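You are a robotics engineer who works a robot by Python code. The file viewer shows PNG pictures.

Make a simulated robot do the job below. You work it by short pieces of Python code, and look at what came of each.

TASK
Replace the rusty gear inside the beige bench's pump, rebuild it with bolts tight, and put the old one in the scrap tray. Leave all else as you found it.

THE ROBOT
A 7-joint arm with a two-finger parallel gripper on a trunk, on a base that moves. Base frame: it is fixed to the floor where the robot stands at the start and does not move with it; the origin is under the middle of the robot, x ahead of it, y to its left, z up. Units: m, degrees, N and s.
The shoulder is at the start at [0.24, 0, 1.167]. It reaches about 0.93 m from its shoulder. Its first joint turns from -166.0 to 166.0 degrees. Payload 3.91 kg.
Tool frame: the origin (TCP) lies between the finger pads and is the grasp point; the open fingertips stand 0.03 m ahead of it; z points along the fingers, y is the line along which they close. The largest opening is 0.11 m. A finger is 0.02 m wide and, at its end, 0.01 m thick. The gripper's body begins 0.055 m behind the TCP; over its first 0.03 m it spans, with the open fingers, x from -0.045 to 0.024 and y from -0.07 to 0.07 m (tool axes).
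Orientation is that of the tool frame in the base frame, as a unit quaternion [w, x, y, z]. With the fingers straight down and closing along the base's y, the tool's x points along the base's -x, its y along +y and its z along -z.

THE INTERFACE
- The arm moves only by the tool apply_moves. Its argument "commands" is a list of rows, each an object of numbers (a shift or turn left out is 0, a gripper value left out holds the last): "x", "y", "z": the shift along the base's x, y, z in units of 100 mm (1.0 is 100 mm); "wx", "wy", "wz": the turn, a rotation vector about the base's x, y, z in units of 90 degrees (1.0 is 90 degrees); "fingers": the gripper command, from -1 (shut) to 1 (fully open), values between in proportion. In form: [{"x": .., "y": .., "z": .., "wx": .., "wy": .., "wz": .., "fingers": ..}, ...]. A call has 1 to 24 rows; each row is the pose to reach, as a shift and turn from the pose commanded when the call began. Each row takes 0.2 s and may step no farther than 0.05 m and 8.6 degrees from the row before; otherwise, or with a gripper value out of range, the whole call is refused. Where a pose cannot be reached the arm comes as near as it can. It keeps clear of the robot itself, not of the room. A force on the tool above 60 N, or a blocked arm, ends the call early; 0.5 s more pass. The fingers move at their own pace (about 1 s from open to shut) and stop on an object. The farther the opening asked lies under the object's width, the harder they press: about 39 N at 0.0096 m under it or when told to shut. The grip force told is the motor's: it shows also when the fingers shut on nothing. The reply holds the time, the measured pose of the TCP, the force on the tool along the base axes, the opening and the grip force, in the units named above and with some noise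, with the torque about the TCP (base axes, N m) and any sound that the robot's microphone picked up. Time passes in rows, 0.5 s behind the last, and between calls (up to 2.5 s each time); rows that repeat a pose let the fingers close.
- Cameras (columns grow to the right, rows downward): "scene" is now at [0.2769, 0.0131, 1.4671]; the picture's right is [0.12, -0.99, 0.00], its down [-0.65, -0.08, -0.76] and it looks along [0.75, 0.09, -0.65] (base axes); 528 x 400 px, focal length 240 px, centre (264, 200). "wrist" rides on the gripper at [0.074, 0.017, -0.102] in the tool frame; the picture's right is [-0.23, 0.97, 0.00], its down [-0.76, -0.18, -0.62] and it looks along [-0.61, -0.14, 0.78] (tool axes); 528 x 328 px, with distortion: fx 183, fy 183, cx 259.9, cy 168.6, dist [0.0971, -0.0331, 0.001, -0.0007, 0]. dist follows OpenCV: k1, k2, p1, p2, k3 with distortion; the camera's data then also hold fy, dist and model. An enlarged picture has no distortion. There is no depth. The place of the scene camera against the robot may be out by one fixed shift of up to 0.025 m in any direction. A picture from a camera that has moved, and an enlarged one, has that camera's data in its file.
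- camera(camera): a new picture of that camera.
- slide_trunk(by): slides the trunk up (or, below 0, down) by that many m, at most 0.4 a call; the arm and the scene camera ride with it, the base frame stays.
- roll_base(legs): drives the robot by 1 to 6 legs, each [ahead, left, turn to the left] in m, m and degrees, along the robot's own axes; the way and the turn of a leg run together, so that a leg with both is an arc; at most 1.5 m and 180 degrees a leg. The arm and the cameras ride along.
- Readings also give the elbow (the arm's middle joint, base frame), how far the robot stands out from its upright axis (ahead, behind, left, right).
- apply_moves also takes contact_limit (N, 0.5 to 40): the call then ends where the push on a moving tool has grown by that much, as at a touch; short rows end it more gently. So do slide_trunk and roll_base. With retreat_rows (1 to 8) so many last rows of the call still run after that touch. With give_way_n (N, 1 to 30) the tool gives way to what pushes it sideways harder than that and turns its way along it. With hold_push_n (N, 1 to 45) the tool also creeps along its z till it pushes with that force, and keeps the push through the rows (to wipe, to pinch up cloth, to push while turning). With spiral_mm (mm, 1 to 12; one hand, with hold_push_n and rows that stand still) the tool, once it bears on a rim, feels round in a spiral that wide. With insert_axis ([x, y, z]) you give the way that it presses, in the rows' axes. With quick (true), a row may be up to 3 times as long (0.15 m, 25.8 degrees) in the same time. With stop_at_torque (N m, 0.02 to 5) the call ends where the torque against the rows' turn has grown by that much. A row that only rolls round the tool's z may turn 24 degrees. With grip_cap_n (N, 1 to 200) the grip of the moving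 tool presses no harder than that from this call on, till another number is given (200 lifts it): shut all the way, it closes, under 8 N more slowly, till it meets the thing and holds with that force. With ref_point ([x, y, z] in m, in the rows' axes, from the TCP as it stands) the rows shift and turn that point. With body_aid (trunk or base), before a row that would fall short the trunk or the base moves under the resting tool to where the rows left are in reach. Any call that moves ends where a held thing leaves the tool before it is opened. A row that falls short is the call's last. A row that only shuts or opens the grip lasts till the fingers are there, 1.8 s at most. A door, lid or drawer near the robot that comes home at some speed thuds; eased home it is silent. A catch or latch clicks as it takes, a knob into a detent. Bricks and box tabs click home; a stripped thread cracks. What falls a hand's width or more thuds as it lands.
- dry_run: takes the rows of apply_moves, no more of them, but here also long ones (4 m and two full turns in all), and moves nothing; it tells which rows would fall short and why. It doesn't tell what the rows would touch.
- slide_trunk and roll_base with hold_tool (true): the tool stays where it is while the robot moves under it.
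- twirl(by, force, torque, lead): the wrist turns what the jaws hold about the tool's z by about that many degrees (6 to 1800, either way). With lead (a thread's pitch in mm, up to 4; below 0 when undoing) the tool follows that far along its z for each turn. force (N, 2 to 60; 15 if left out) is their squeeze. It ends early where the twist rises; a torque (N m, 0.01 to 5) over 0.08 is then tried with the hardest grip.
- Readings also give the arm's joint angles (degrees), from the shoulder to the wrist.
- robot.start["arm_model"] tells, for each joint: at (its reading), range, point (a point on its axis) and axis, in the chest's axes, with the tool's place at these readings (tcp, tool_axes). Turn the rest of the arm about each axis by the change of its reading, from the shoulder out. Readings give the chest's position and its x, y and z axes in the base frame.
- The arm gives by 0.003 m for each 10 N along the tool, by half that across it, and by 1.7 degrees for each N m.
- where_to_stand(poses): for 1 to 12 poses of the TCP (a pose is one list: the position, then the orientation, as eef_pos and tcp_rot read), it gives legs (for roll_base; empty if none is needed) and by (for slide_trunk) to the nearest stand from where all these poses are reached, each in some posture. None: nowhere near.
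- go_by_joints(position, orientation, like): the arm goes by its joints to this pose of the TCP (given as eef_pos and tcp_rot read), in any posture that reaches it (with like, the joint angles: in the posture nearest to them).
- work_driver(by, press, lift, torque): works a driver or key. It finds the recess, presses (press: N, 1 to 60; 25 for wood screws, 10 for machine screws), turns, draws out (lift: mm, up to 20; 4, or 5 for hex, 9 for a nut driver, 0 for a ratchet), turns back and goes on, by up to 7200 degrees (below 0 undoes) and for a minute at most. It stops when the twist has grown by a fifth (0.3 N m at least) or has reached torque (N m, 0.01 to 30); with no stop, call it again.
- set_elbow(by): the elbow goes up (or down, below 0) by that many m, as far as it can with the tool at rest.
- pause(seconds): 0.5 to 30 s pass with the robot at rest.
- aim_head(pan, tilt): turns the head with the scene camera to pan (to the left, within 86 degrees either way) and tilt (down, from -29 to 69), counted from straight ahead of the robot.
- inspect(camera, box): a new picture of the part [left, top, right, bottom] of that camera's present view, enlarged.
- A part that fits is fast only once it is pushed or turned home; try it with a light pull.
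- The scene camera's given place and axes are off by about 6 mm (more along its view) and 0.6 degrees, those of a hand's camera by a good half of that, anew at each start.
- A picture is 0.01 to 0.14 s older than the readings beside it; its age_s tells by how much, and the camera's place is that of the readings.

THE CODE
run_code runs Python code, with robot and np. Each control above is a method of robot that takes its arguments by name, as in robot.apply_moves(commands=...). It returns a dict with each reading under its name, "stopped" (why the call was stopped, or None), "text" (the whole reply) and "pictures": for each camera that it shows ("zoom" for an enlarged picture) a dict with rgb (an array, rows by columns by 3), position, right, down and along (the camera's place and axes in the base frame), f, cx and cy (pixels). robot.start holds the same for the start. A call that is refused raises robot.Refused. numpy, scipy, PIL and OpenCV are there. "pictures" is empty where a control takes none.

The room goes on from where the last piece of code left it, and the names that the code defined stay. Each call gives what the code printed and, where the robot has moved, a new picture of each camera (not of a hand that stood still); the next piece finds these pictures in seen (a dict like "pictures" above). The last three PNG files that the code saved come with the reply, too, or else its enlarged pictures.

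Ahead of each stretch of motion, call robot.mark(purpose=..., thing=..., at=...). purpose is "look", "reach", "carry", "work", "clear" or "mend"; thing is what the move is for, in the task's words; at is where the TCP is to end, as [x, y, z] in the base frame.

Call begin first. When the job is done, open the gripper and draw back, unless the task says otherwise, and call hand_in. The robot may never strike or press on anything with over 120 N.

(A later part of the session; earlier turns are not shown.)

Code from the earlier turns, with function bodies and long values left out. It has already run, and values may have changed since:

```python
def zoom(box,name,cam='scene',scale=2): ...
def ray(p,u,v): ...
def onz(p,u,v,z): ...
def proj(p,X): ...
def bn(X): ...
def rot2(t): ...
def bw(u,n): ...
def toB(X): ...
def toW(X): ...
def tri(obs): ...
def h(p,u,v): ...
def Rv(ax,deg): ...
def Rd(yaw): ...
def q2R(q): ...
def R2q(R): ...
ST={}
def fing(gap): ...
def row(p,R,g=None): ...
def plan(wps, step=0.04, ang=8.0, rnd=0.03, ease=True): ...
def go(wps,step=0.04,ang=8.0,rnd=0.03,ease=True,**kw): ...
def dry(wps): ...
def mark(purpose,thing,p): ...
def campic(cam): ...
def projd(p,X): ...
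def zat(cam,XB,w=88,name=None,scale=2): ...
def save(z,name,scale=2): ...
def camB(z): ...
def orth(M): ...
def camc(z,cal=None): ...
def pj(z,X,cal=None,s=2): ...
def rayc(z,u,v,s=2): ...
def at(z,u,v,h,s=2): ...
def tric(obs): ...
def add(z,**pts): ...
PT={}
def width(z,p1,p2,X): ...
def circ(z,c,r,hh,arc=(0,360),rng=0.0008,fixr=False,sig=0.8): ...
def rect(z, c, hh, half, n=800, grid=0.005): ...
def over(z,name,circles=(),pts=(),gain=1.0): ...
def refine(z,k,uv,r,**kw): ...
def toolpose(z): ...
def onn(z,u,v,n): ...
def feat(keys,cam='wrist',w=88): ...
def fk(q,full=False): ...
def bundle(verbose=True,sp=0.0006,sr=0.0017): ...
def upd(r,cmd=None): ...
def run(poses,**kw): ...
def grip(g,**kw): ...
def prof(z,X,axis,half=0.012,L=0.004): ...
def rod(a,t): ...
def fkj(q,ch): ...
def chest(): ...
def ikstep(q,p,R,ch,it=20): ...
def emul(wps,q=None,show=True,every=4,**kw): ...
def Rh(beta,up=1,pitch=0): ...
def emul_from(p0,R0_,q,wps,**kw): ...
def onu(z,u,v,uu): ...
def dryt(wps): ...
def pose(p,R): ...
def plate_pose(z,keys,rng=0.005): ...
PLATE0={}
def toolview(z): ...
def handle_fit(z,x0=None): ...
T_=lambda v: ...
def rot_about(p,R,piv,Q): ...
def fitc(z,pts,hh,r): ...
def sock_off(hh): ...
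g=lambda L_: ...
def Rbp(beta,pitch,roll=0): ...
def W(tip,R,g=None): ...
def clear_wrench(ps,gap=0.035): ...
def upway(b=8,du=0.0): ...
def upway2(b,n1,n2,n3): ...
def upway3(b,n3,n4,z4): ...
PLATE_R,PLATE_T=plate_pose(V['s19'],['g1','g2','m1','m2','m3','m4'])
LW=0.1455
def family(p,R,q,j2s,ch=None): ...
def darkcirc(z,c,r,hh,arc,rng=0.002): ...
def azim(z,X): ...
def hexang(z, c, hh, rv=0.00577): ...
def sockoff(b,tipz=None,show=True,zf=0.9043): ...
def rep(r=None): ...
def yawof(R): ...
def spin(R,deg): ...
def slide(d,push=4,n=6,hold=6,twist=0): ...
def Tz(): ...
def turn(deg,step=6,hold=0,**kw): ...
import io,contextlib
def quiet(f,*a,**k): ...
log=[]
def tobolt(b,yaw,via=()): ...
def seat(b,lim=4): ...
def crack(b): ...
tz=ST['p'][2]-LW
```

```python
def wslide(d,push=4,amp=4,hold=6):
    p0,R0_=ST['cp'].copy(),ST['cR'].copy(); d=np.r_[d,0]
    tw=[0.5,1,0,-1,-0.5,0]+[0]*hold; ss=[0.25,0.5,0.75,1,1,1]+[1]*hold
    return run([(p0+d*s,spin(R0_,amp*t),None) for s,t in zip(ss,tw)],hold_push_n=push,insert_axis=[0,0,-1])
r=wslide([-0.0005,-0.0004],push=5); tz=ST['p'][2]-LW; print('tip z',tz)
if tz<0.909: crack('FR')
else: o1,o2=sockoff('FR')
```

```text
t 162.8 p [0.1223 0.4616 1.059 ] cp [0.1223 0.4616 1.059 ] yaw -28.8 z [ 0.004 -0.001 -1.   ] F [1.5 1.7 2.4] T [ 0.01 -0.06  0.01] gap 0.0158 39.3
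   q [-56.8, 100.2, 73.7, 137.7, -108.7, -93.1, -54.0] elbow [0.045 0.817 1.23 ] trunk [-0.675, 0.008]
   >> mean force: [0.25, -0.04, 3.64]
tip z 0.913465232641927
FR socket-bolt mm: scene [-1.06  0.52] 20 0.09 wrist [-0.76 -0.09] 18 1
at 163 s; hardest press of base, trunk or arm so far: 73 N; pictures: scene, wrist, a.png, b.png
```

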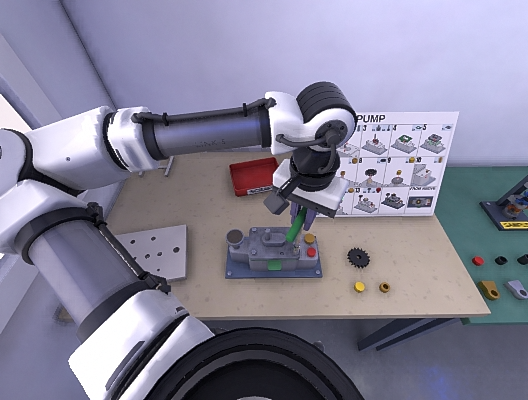

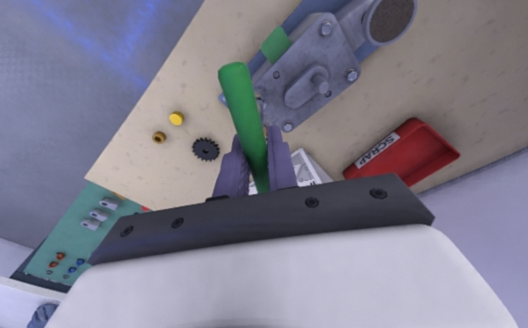

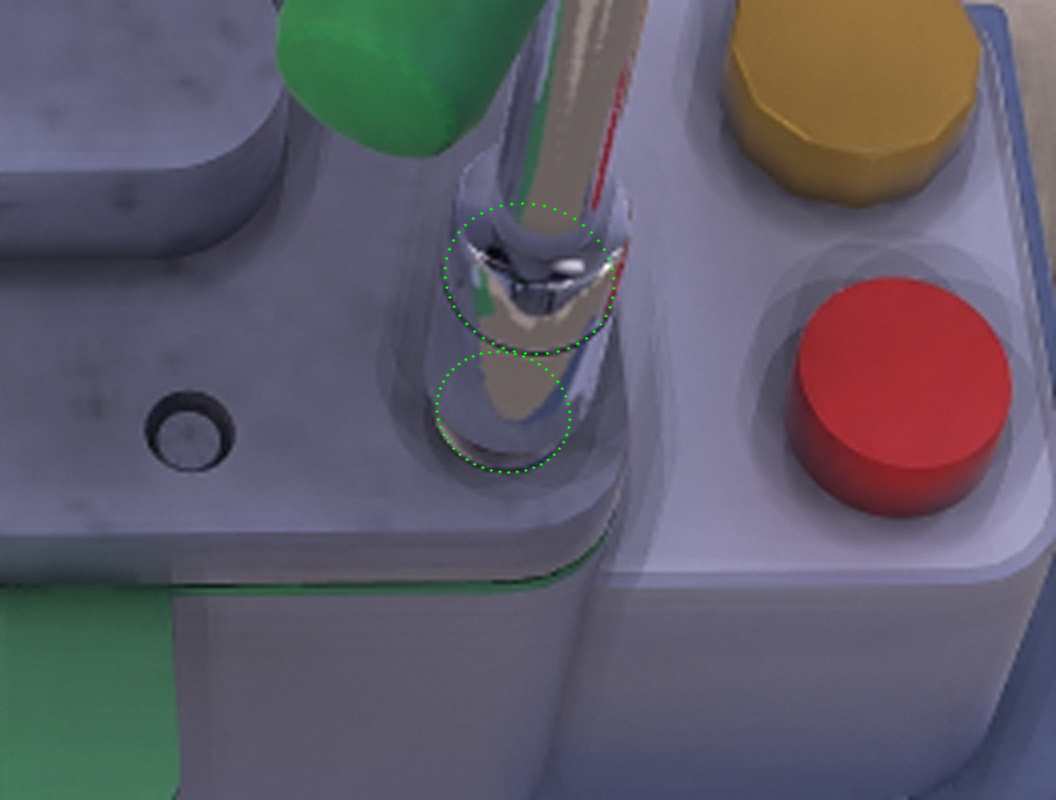

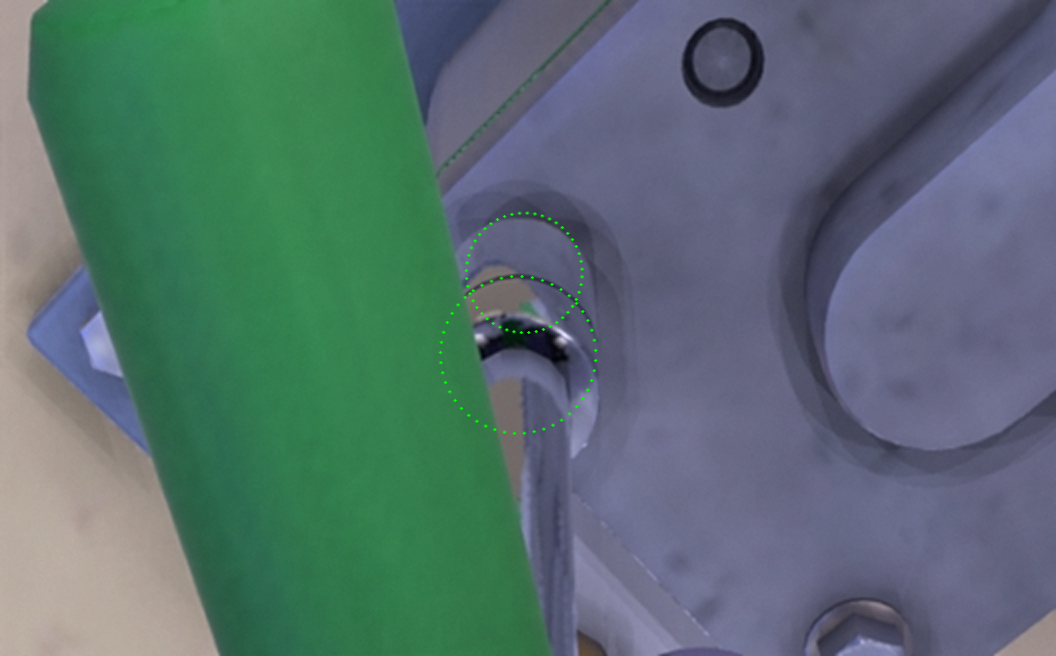

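```python
def spiral(mm=2,push=6):
    return run([(ST['cp'].copy(),ST['cR'].copy(),None)]*2,hold_push_n=push,spiral_mm=mm,insert_axis=[0,0,-1])
r=spiral(2,6); tz=ST['p'][2]-LW; print('tip z',tz)
if tz<0.909: crack('FR')
else: o1,o2=sockoff('FR')
```

```text
t 174.0 p [0.1235 0.4617 1.0511] cp [0.1235 0.4617 1.0511] yaw -27.8 z [-0.005 -0.006 -1.   ] F [-0.7  0.2  0.4] T [0. 0. 0.] gap 0.0158 38.4
   q [-56.6, 98.4, 74.6, 137.6, -107.4, -93.7, -55.0] elbow [0.045 0.813 1.22 ] trunk [-0.674, 0.009]
   >> mean force: [-0.05, 0.09, 3.89]
   >> the tool went since the first touch: [0.0011, -0.0014, -0.0077]
   >> stopped in row 2: it sank and bears again, or is held from two sides; the commanded pose is now the measured one
tip z 0.9056035206272333
-25.9 Tz -0.06 F [0.1, -0.9, -1.1] gap 0.0158 z 0.9054 j2 98.6 None
-24.2 Tz -0.15 F [1.4, -1.0, -0.8] gap 0.0158 z 0.9054 j2 98.8 None
-22.1 Tz -0.16 F [0.1, -0.6, 0.4] gap 0.0158 z 0.9048 j2 99.0 None
-19.2 Tz -0.12 F [0.5, -0.6, 0.9] gap 0.0158 z 0.905 j2 99.3 None
22.2 Tz -0.01 F [0.4, -1.5, 0.2] gap 0.0158 z 0.9056 j2 104.5 None
at 178 s; hardest press of base, trunk or arm so far: 73 N; pictures: scene, wrist
```

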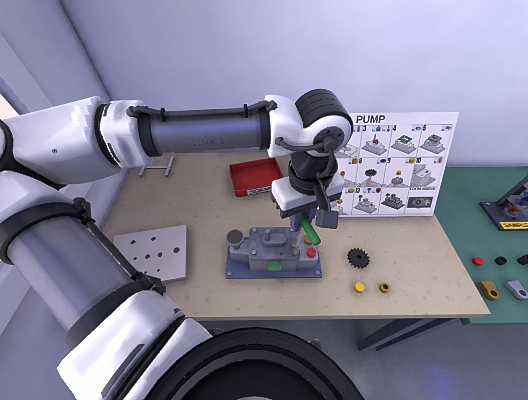

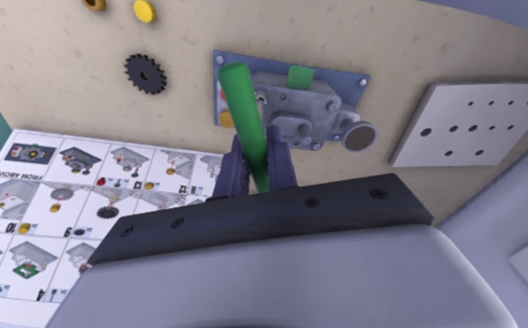

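```python
def tobolt(b,yaw,via=(),lift=0.018,zt=0.9155):
    B=PT[b]; t=np.array([B[0]+0.0003,B[1]+0.0008])
    wps=[(ST['cp']+[0,0,lift],ST['cR'])]+[([*v,0.928+LW],None) for v in via]+[([*t,0.928+LW],Rd(yaw)),([*t,zt+LW],)]
    return go(wps,rnd=0.005,step=0.03)
mark('carry','T-handle socket wrench',[*PT['BR'][:2],0.9155+LW])
r=tobolt('BR',-28)
o1,o2=sockoff('BR')
```

```text
track err mm [-0.6 -0.1 -0.6] deg [-0.08 -0.32  0.2 ]
t 180.0 p [0.1848 0.4625 1.0604] cp [0.1852 0.4626 1.0608] yaw -27.8 z [ 0.006 -0.001 -1.   ] F [-0.2  0.1 -2.3] T [ 0.   -0.01  0.02] gap 0.0158 39.5
   q [-53.2, 98.0, 75.8, 127.2, -104.7, -96.2, -48.1] elbow [0.064 0.801 1.216] trunk [-0.674, 0.009]
BR socket-bolt mm: scene [0.2 0.6] 13 0.03 wrist [0.07 0.21] 15 5
at 180 s; hardest press of base, trunk or arm so far: 73 N; pictures: scene, wrist, a.png, b.png
```

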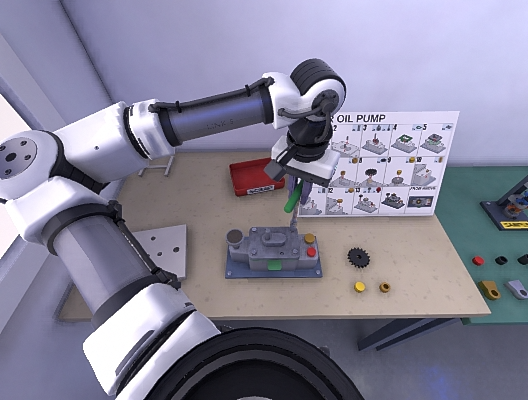

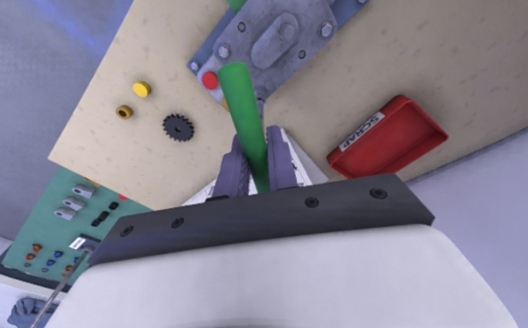

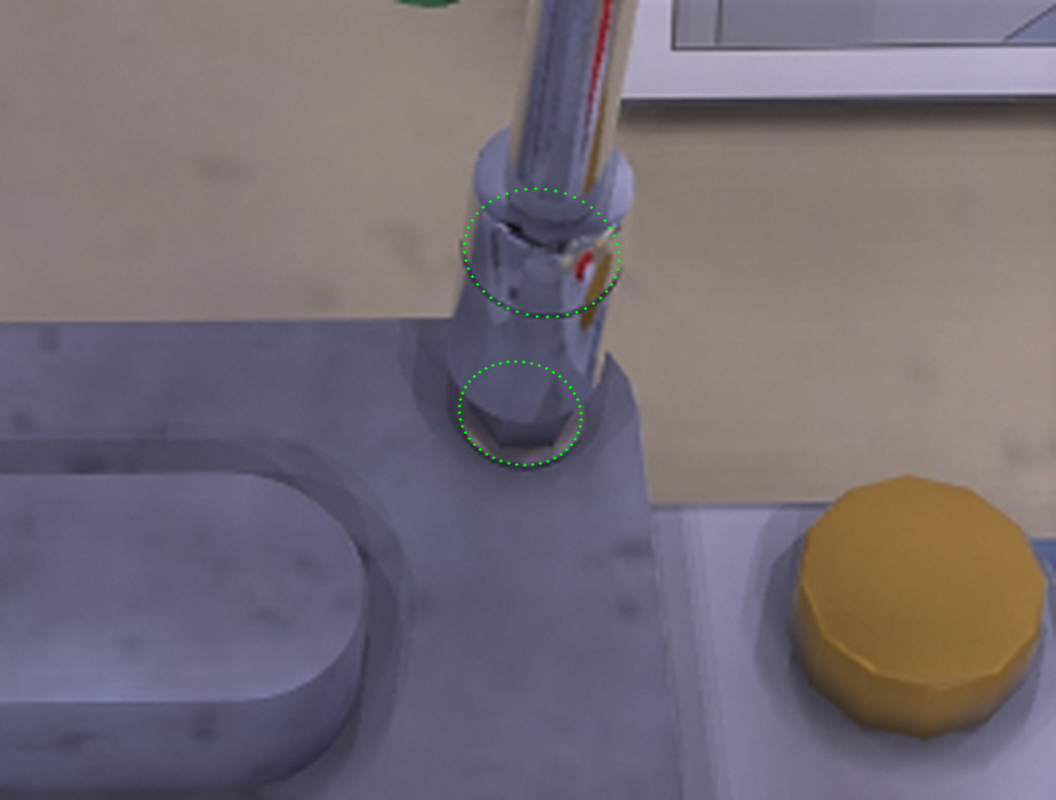

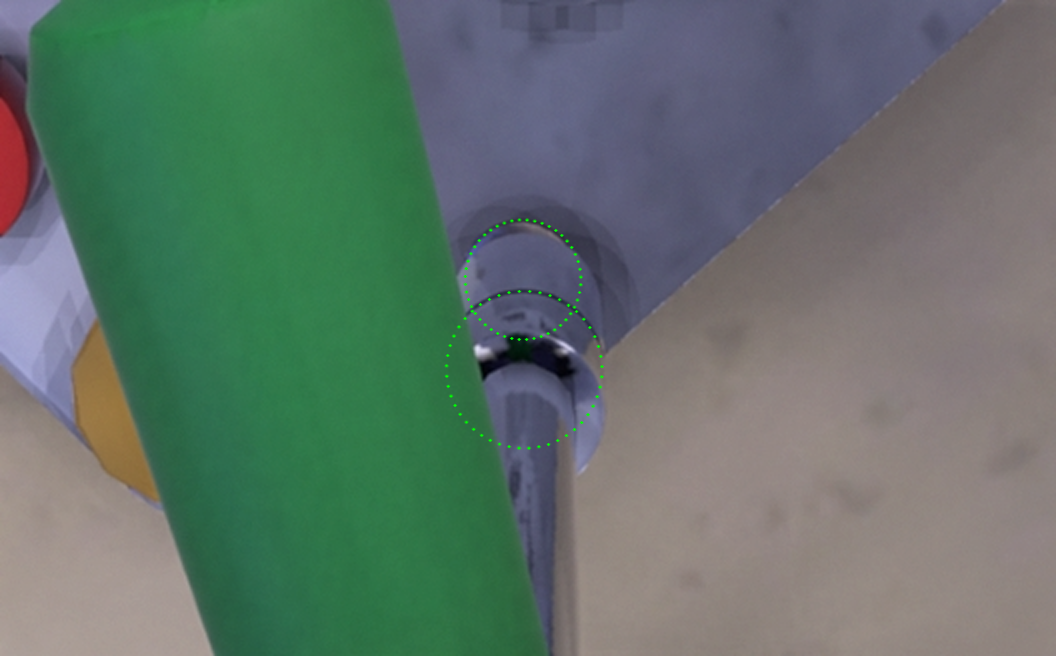

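```python
mark('work','back right cover bolt',[*PT['BR'][:2],0.906+LW])
ST['K']=0.0
r=go([(ST['cp']+[0,-0.0002,-0.012],ST['cR'])],step=0.002,contact_limit=5); tz=ST['p'][2]-LW; print('tip z',tz)
if tz>0.909:
    o1,o2=sockoff('BR'); r=spiral(1.5,6); tz=ST['p'][2]-LW; print('tip z',tz)
def crack(b):
    for i,d in enumerate([5,45]):
        r=quiet(turn,d,step=7); print(round(yawof(ST['R']),1),'Tz',Tz(),'F',r['force'],'gap',r['finger_gap'],'z',round(ST['p'][2]-LW,4),'j2',r['joint angles'][1],r['stopped'])
        if r['stopped'] or abs(Tz())>1.2: break
if tz<0.909: crack('BR')
```

```text
t 181.4 p [0.1856 0.4621 1.0582] cp [0.1852 0.4625 1.0582] yaw -27.8 z [ 0.007 -0.001 -1.   ] F [ 0.2 -0.2 -0.3] T [ 0.03 -0.04  0.01] gap 0.0158 39.0
   q [-53.1, 97.7, 76.0, 127.2, -104.3, -96.2, -48.1] elbow [0.064 0.803 1.214] trunk [-0.673, 0.01]
   >> stopped in row 4: the force on the tool changed by as much as was asked; the commanded pose now lies on the row's line, as far along as the tool got
tip z 0.9126971148401604
BR socket-bolt mm: scene [1.1  0.67] 13 0.04 wrist [0.85 0.18] 15 5
t 196.4 p [0.1844 0.4623 1.0502] cp [0.1844 0.4623 1.0502] yaw -27.4 z [ 0.006  0.001 -1.   ] F [-0.3  0.1 -0.8] T [0.02 0.02 0.04] gap 0.0158 38.9
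   q [-52.5, 95.3, 76.1, 127.6, -102.5, -97.7, -49.3] elbow [0.065 0.799 1.203] trunk [-0.673, 0.009]
   >> mean force: [0.0, -0.12, 4.1]
   >> the tool went since the first touch: [-0.0014, 0.0001, -0.0076]
   >> stopped in row 2: it sank and bears again, or is held from two sides; the commanded pose is now the measured one
tip z 0.9047271160736297
-23.1 Tz -0.21 F [0.2, -0.8, 0.7] gap 0.0158 z 0.9044 j2 95.6 None
22.4 Tz 0.0 F [0.5, -0.3, 0.5] gap 0.0158 z 0.9045 j2 100.3 None
at 199 s; hardest press of base, trunk or arm so far: 73 N; pictures: scene, wrist, a.png, b.png
```

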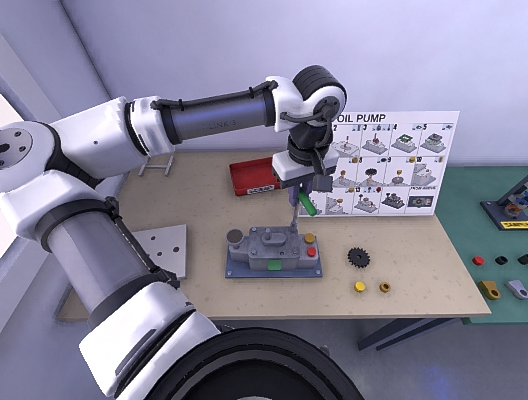

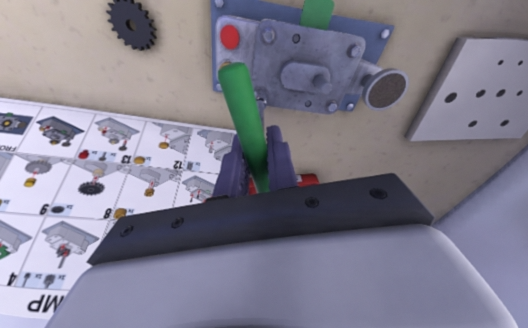

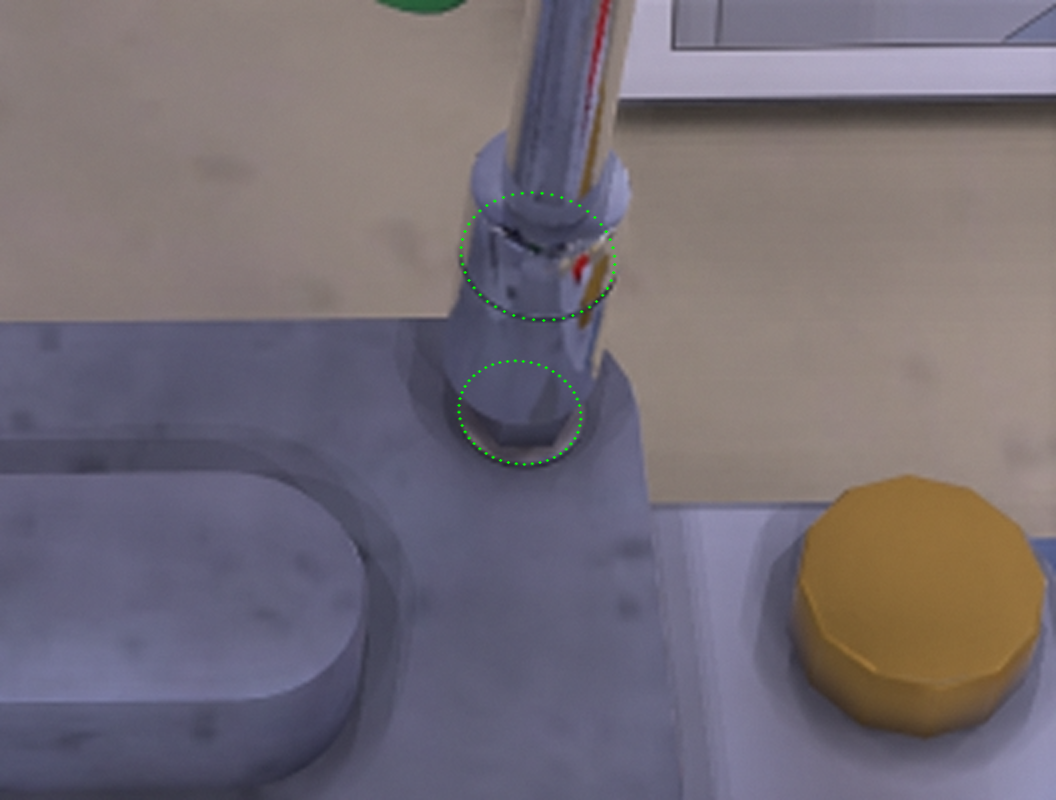

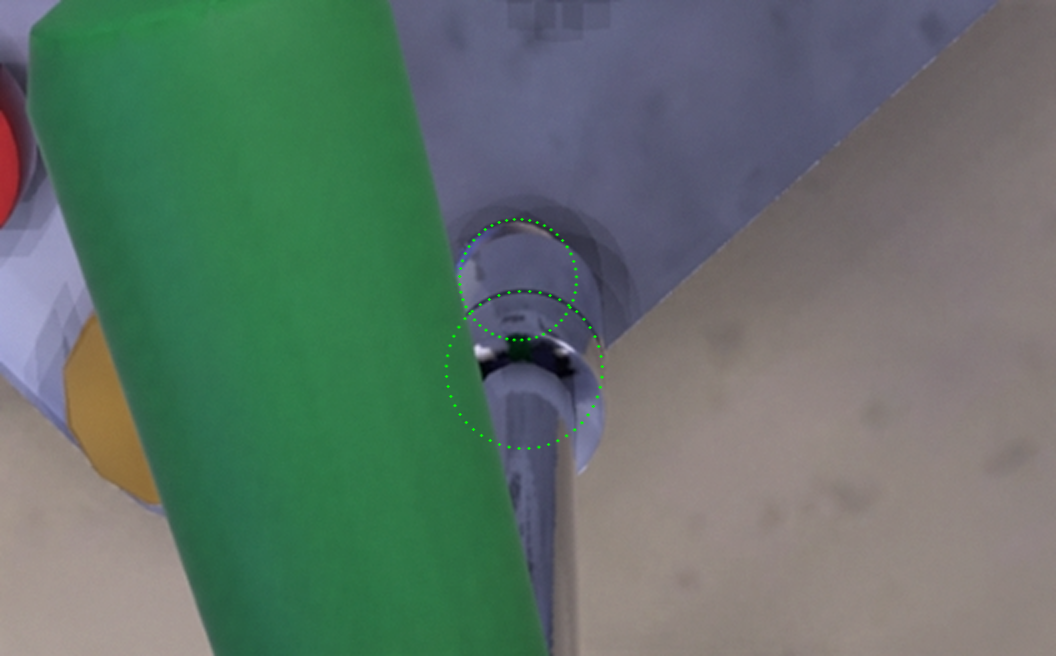

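```python
ST['K']=0.25
mark('carry','T-handle socket wrench',[*PT['BL'][:2],0.9155+LW])
r=tobolt('BL',-28,zt=0.9145)
o1,o2=sockoff('BL')
```

```text
track err mm [-1.  -0.8 -0.2] deg [0.18 0.04 0.03]
t 201.2 p [0.1826 0.5597 1.0598] cp [0.1833 0.5604 1.06  ] yaw -28.0 z [-0.001  0.003 -1.   ] F [ 0.5  0.5 -1.9] T [-0.   -0.02 -0.03] gap 0.0158 38.9
   q [-69.0, 97.6, 75.7, 128.7, -104.9, -96.4, -33.6] elbow [-0.017  0.855  1.216] trunk [-0.673, 0.009]
BL socket-bolt mm: scene [-0.54  0.16] 15 0.03 wrist [-0.76 -0.43] 12 4
at 201 s; hardest press of base, trunk or arm so far: 73 N; pictures: scene, wrist, a.png, b.png
```

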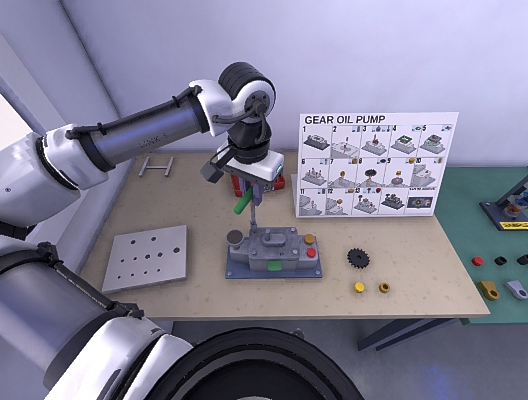

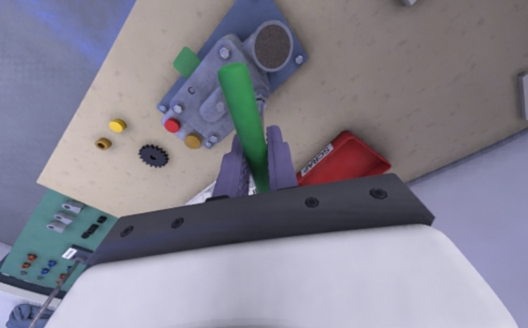

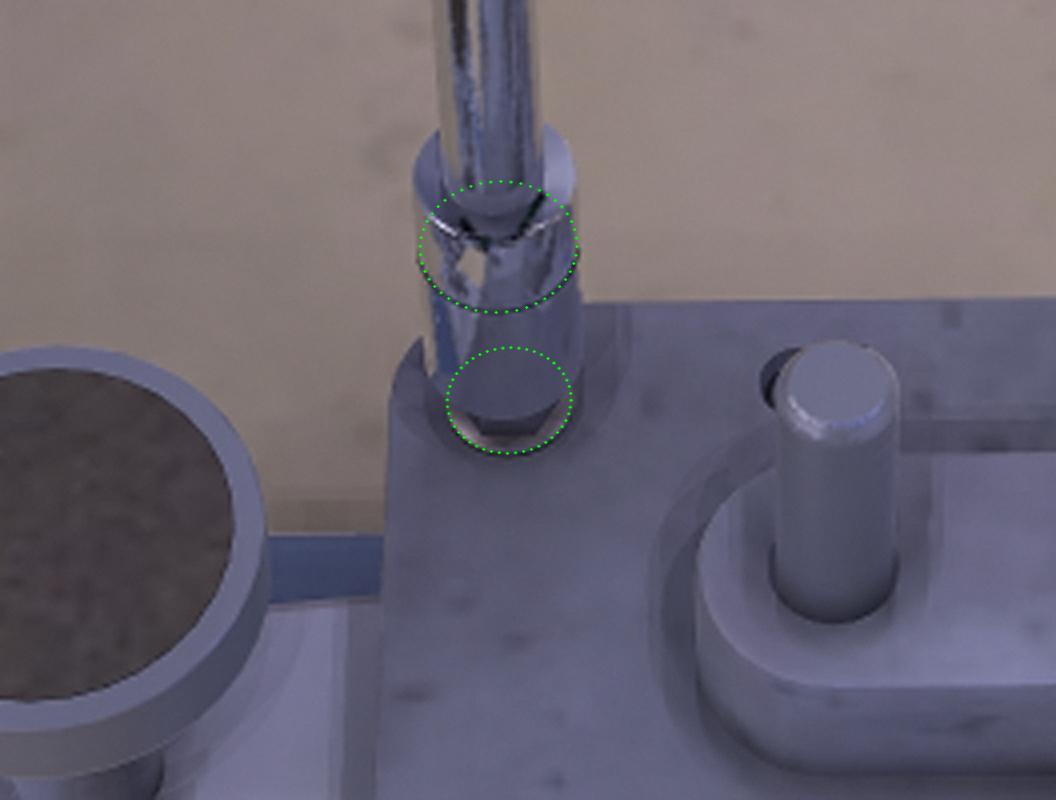

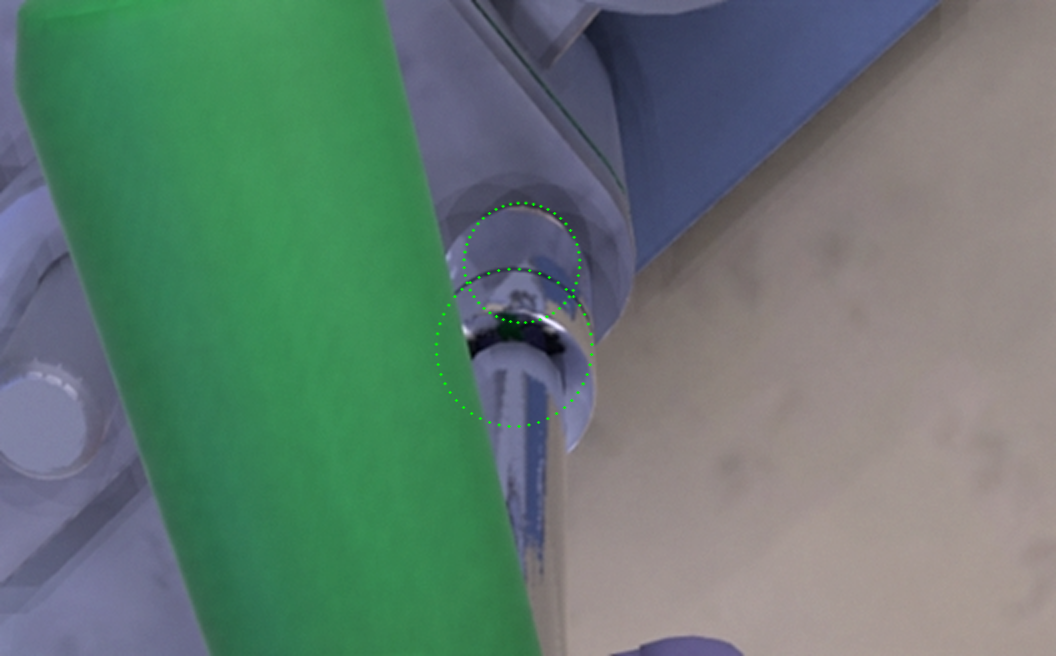

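```python
def engage(b,d=(0,0),tz_in=0.909):
    ST['K']=0.0
    r=go([(ST['cp']+[d[0],d[1],-0.012],ST['cR'])],step=0.002,contact_limit=5); tz=ST['p'][2]-LW; print('tip z',tz)
    if tz>tz_in:
        o1,o2=sockoff(b); o=(o1-[0.0001,0.0003]+o2+[0.0001,0.0003])/2; L_=np.linalg.norm(o)
        r=slide(-o/L_*(L_+0.0015),push=3,n=8,hold=7); tz=ST['p'][2]-LW; print('tip z',tz)
    ST['K']=0.25
    return tz
mark('work','back left cover bolt',[*PT['BL'][:2],0.906+LW])
tz=engage('BL',(0,0.0002))
if tz<0.909: crack('BL')
else: o1,o2=sockoff('BL')
```

```text
t 203.4 p [0.1833 0.5587 1.0502] cp [0.1833 0.5605 1.0503] yaw -28.0 z [-0.     0.003 -1.   ] F [ 0.4  0.1 -0.4] T [ 0.01  0.01 -0.01] gap 0.0158 39.3
   q [-68.9, 96.8, 76.9, 129.0, -103.5, -95.9, -33.7] elbow [-0.016  0.855  1.211] trunk [-0.676, 0.007]
   >> stopped in row 8: the force on the tool changed by as much as was asked; the commanded pose now lies on the row's line, as far along as the tool got
tip z 0.9047463973564422
-23.5 Tz -0.14 F [-0.1, 2.3, -2.0] gap 0.0158 z 0.9037 j2 97.1 None
22.3 Tz 0.01 F [1.9, 0.1, -0.2] gap 0.0158 z 0.9053 j2 101.4 None
at 206 s; hardest press of base, trunk or arm so far: 73 N; pictures: scene, wrist
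```

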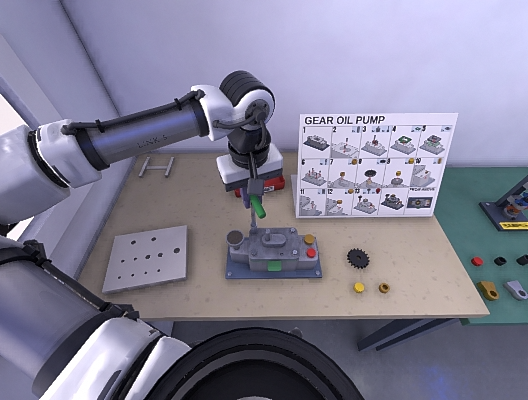

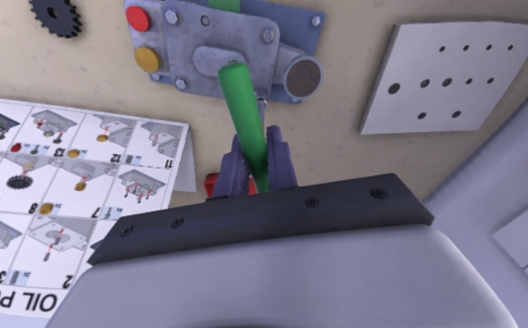

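```python
def holeoff(show=True):
    global PLATE_R,PLATE_T
    tipz=ST['p'][2]-LW; g=ST['p']+ST['R'][:,2]*LW; Hh=np.r_[PLATE_T,0.8402]
    zs_=zat('scene',Hh+[-0.0,0.02,0.005],70); zw_=zat('wrist',Hh+[0,0.015,0.005],110); out=[]
    for z,arcw in ((zs_,(-65,65)),(zw_,(-75,30))):
        ds=[]
        for k in ('m4','m3'):
            gk=PLATE_R@(PLATE0[k]-PLATE0['big'])+PLATE_T
            c0,rr,e=circ(z,gk,0.0064,0.8402,rng=0.0022); c0,rr,e=circ(z,c0,0.0064,0.8402,rng=0.0006,fixr=True)
            if e<0.00006: ds.append(c0[:2]-gk)
        hc=PLATE_T+(np.mean(ds,0) if ds else 0)
        a_=azim(z,Hh); rs,qs=darkcirc(z,g,0.008,tipz+0.020,(a_+arcw[0],a_+arcw[1]),0.003)
        out.append(rs-hc); print(z['cam'],'socket-hole mm',((rs-hc)*1e3).round(2),round(qs),len(ds))
        if show: over(z,'a.png' if z is zs_ else 'b.png',circles=[(np.r_[hc,0.8402],0.0084),(np.r_[rs,tipz+0.02],0.008)],gain=1.2)
    return out
mark('carry','T-handle socket wrench',[*PLATE_T,0.826+LW])
t=PLATE_T+[-0.0003,0.0]
wps=[(ST['cp']+[0,0,0.02],ST['cR']),([0.19,0.575,0.95+LW],None),([t[0]+0.005,t[1]-0.03,0.945+LW],Rd(-25)),([*t,0.88+LW],Rd(-30)),([*t,0.8435+LW],)]
print(dryt(plan(wps,rnd=0.02)))
r=go(wps,rnd=0.02)
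o1,o2=holeoff()
```

```text
every row is in reach
   track err mm [ 0.2  0.3 -0.1] deg [-0.12  0.19  0.04]
t 208.3 p [0.1654 0.7727 0.9889] cp [0.1653 0.7725 0.989 ] yaw -30.0 z [-0.003 -0.002 -1.   ] F [-0.6 -0.7 -2.2] T [-0.03  0.02 -0.01] gap 0.0158 39.1
   q [-94.8, 90.5, 85.4, 120.7, -92.9, -93.8, 3.9] elbow [-0.172  0.899  1.167] trunk [-0.676, 0.007]
scene socket-hole mm [1.82 0.06] 11 1
wrist socket-hole mm [ 1.64 -0.46] 16 1
at 208 s; hardest press of base, trunk or arm so far: 73 N; pictures: scene, wrist, a.png, b.png
```

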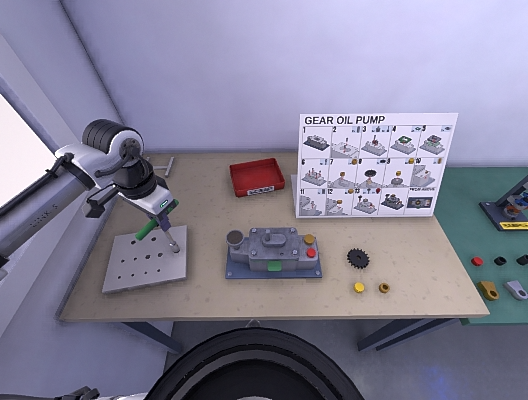

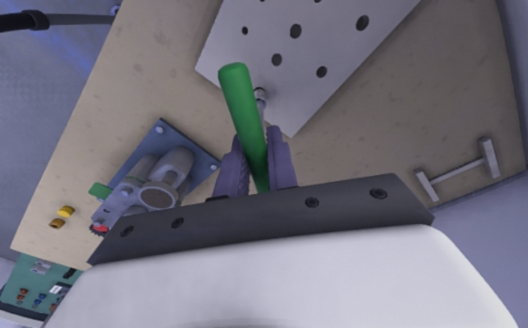

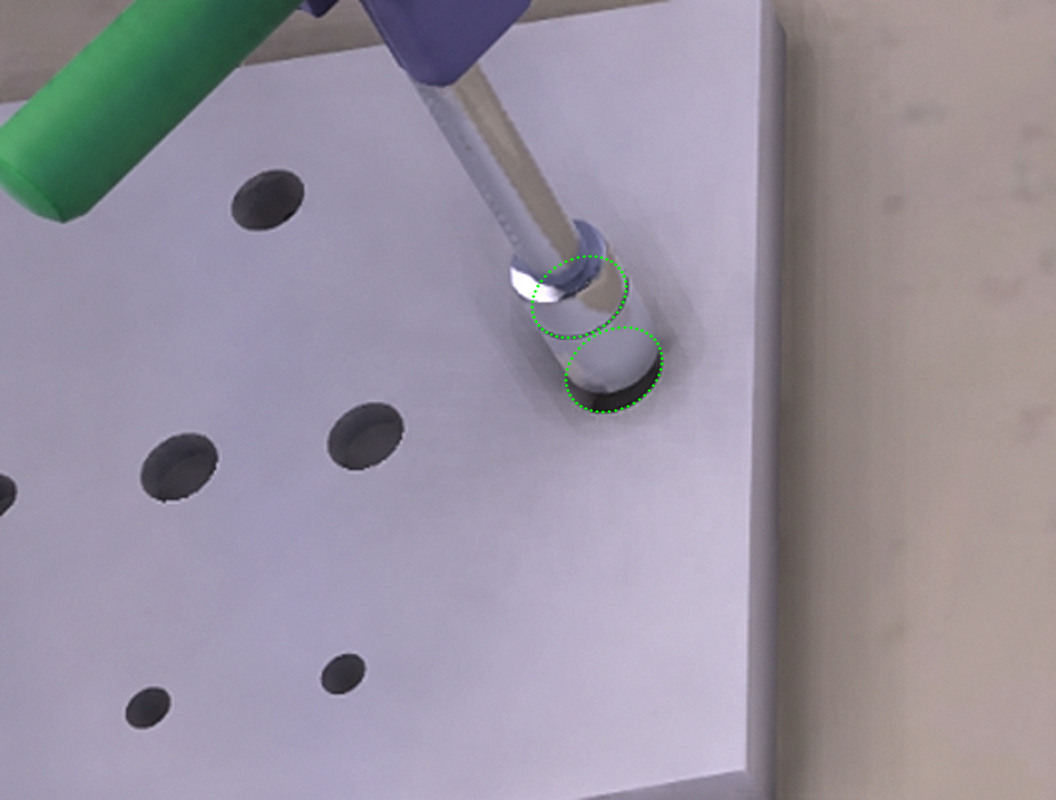

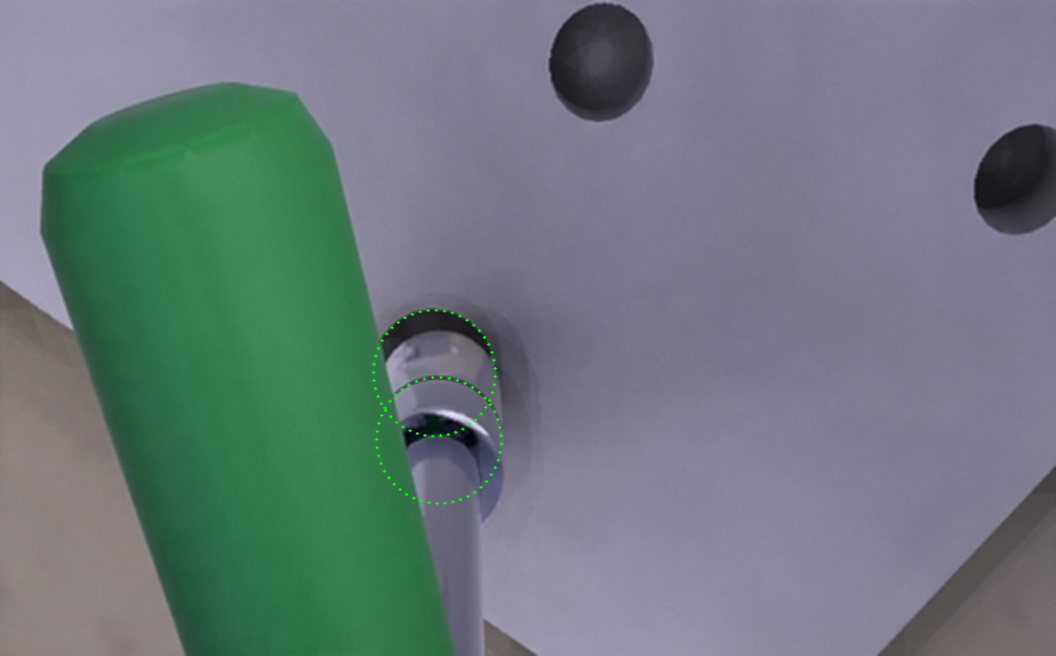

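```python
ST['K']=0.0
r=go([(ST['cp']+[-0.0015,0.0003,-0.002],ST['cR'])],step=0.002)
o1,o2=holeoff()
```

```text
track err mm [ 0.6 -0.3 -1.4] deg [-0.1   0.15 -0.  ]
t 209.0 p [0.1644 0.7725 0.9856] cp [0.1638 0.7728 0.987 ] yaw -30.0 z [-0.003 -0.002 -1.   ] F [ 0.5 -0.8 -3.3] T [ 0.   -0.01  0.02] gap 0.0158 39.2
   q [-95.0, 90.3, 85.7, 120.8, -92.6, -93.7, 3.9] elbow [-0.175  0.898  1.168] trunk [-0.676, 0.007]
scene socket-hole mm [1.31 0.72] 12 1
wrist socket-hole mm [ 0.7 -0.3] 16 1
at 209 s; hardest press of base, trunk or arm so far: 73 N; pictures: scene, wrist, a.png, b.png
```

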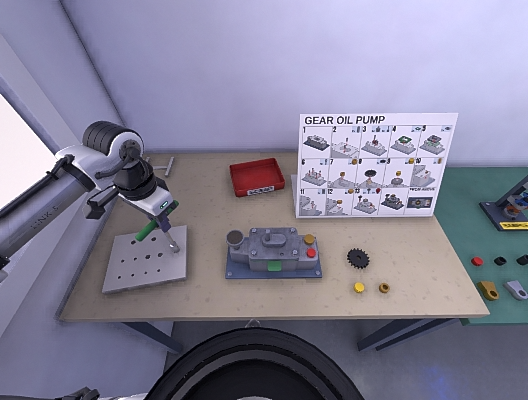

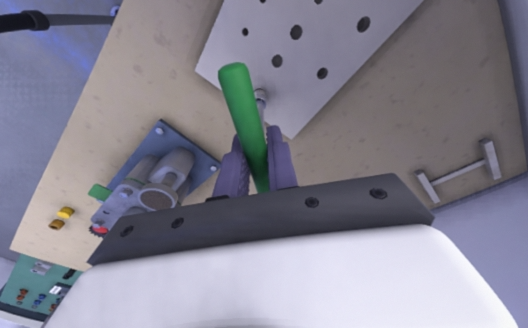

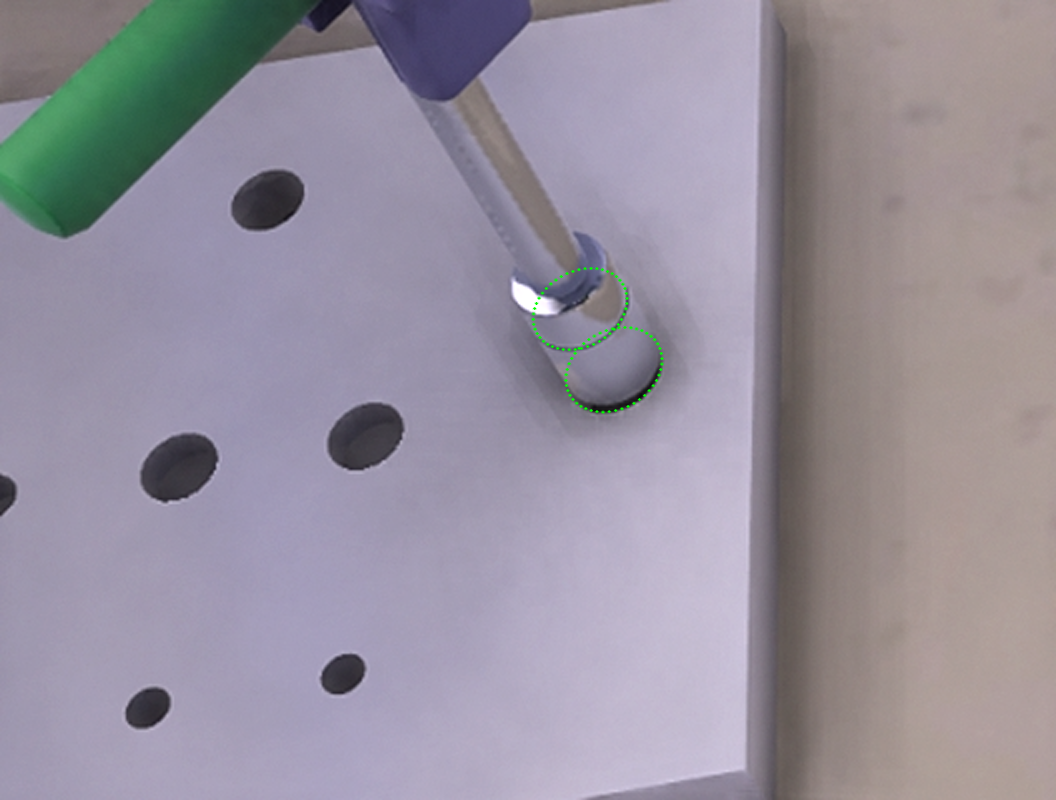

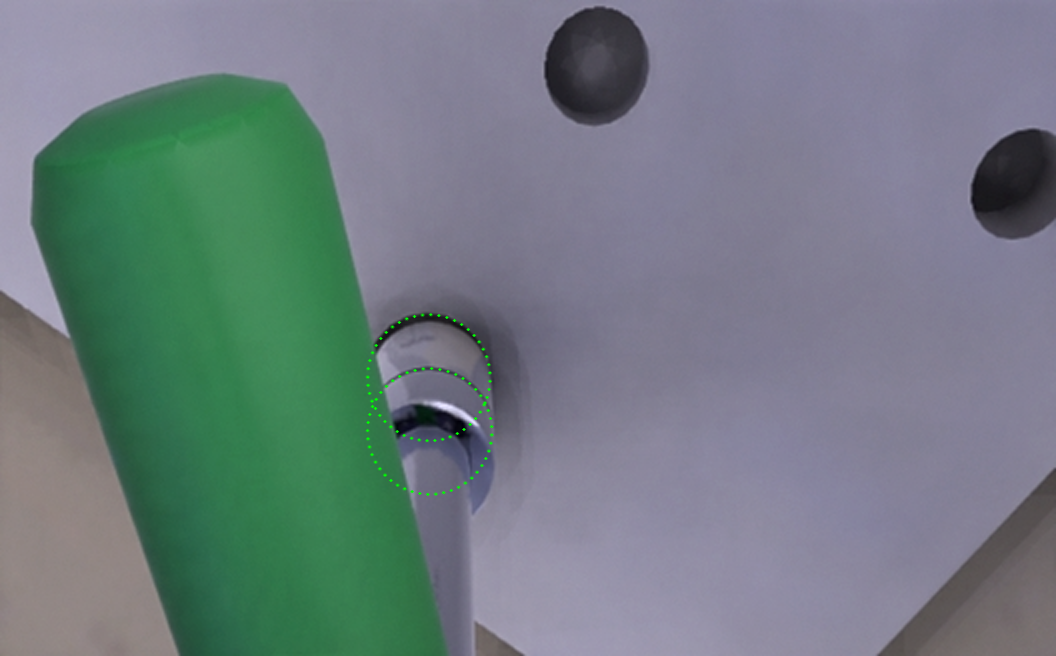

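```python
r=go([(ST['cp']+[-0.0003,0,-0.001],ST['cR']),(ST['cp']+[-0.0003,0,-0.020],)],step=0.003,rnd=0,contact_limit=4); tz=ST['p'][2]-LW; print('tip z',tz)
if tz>0.83: o1,o2=holeoff()
```

```text
t 210.1 p [0.1643 0.7734 0.9846] cp [0.1637 0.7728 0.9846] yaw -30.0 z [-0.003 -0.001 -1.   ] F [0.3 1.5 0.2] T [-0.01  0.01  0.01] gap 0.0158 39.0
   q [-95.0, 90.2, 85.7, 120.8, -92.5, -93.7, 3.9] elbow [-0.175  0.898  1.165] trunk [-0.677, 0.005]
   >> stopped in row 3: the force on the tool changed by as much as was asked; the commanded pose now lies on the row's line, as far along as the tool got
tip z 0.8390935116406956
scene socket-hole mm [1.44 0.85] 13 2
wrist socket-hole mm [0.6  0.01] 15 1
at 210 s; hardest press of base, trunk or arm so far: 73 N; pictures: scene, wrist, a.png, b.png
```

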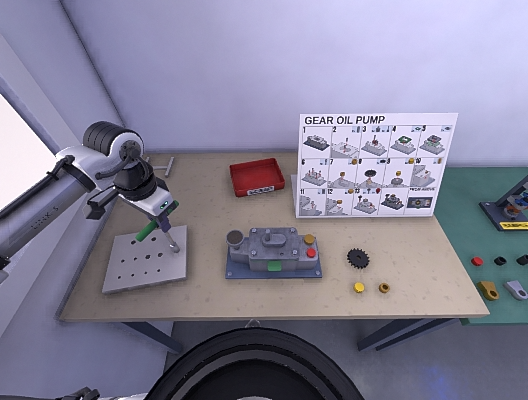

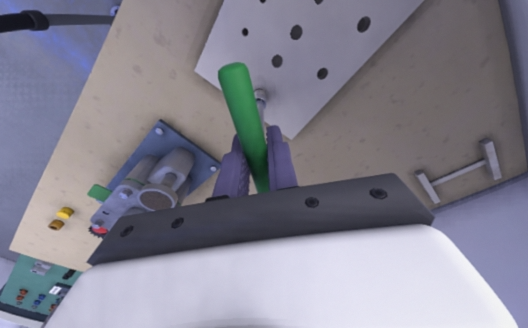

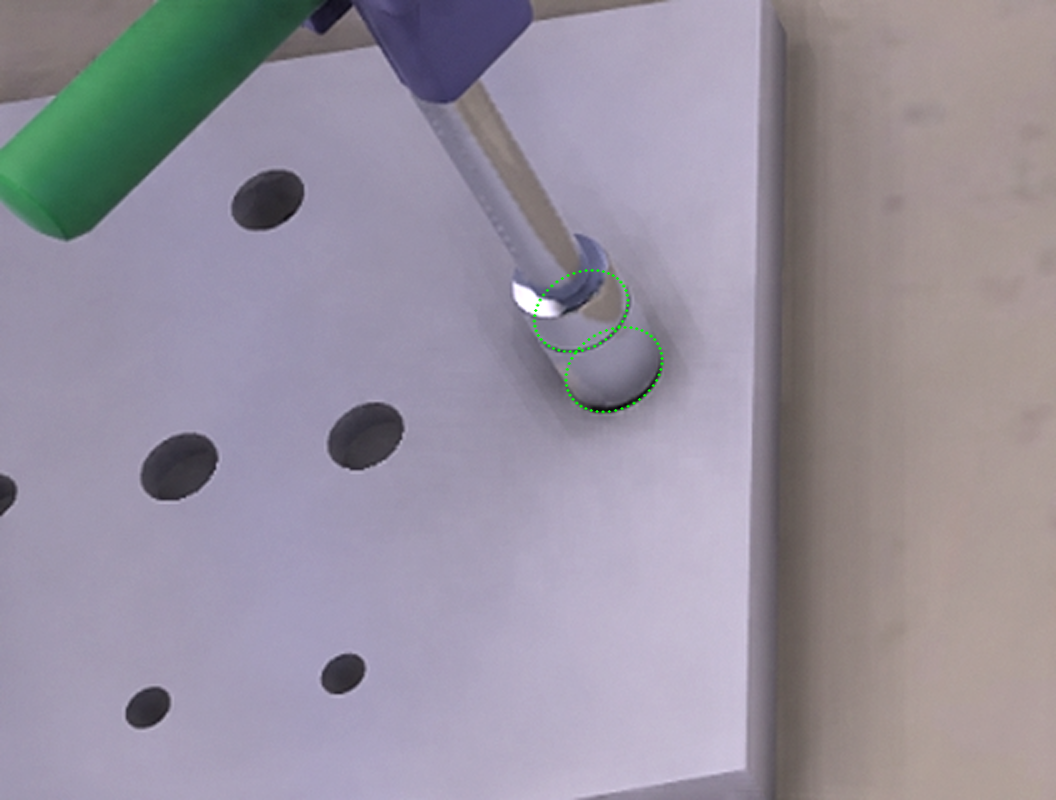

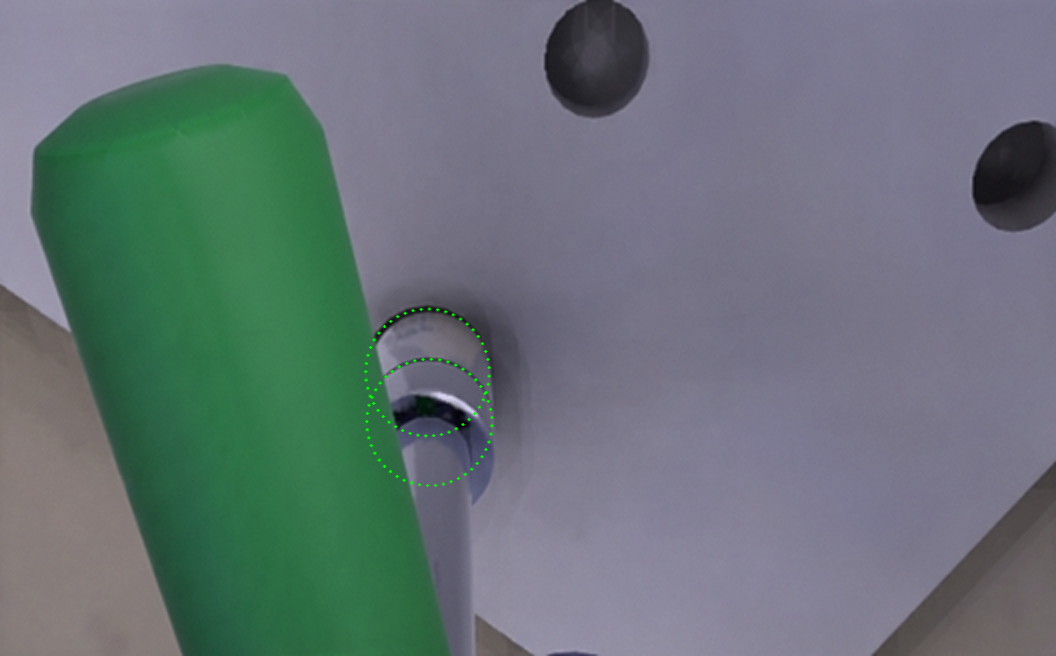

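```python
r=slide([-0.0016,-0.0002],push=2,n=7,hold=4); tz=ST['p'][2]-LW; print('tip z',tz)
if tz<0.8375:
    r=go([(ST['cp']+[0,0,-0.016],ST['cR'])],step=0.003,contact_limit=4); tz=ST['p'][2]-LW; print('tip z',tz)
else: o1,o2=holeoff()
```

```text
t 212.7 p [0.163  0.7734 0.9798] cp [0.163  0.7734 0.9798] yaw -29.9 z [-0.003 -0.001 -1.   ] F [-0.  -0.2 -2.1] T [ 0.04  0.01 -0.01] gap 0.0158 39.6
   q [-95.3, 89.7, 86.3, 121.2, -91.8, -93.4, 3.9] elbow [-0.173  0.9    1.164] trunk [-0.677, 0.005]
   >> mean force: [0.23, -0.02, -1.69]
tip z 0.8343210905605418
t 214.4 p [0.1627 0.7721 0.9706] cp [0.163  0.7734 0.9706] yaw -30.0 z [-0.002 -0.001 -1.   ] F [ 0.8  0.4 -0.2] T [0.01 0.   0.01] gap 0.0158 38.9
   q [-95.4, 88.9, 87.4, 121.3, -90.6, -93.0, 3.9] elbow [-0.176  0.901  1.156] trunk [-0.677, 0.005]
   >> stopped in row 6: the force on the tool changed by as much as was asked; the commanded pose now lies on the row's line, as far along as the tool got
tip z 0.8250613938745575
at 214 s; hardest press of base, trunk or arm so far: 73 N; pictures: scene, wrist
```

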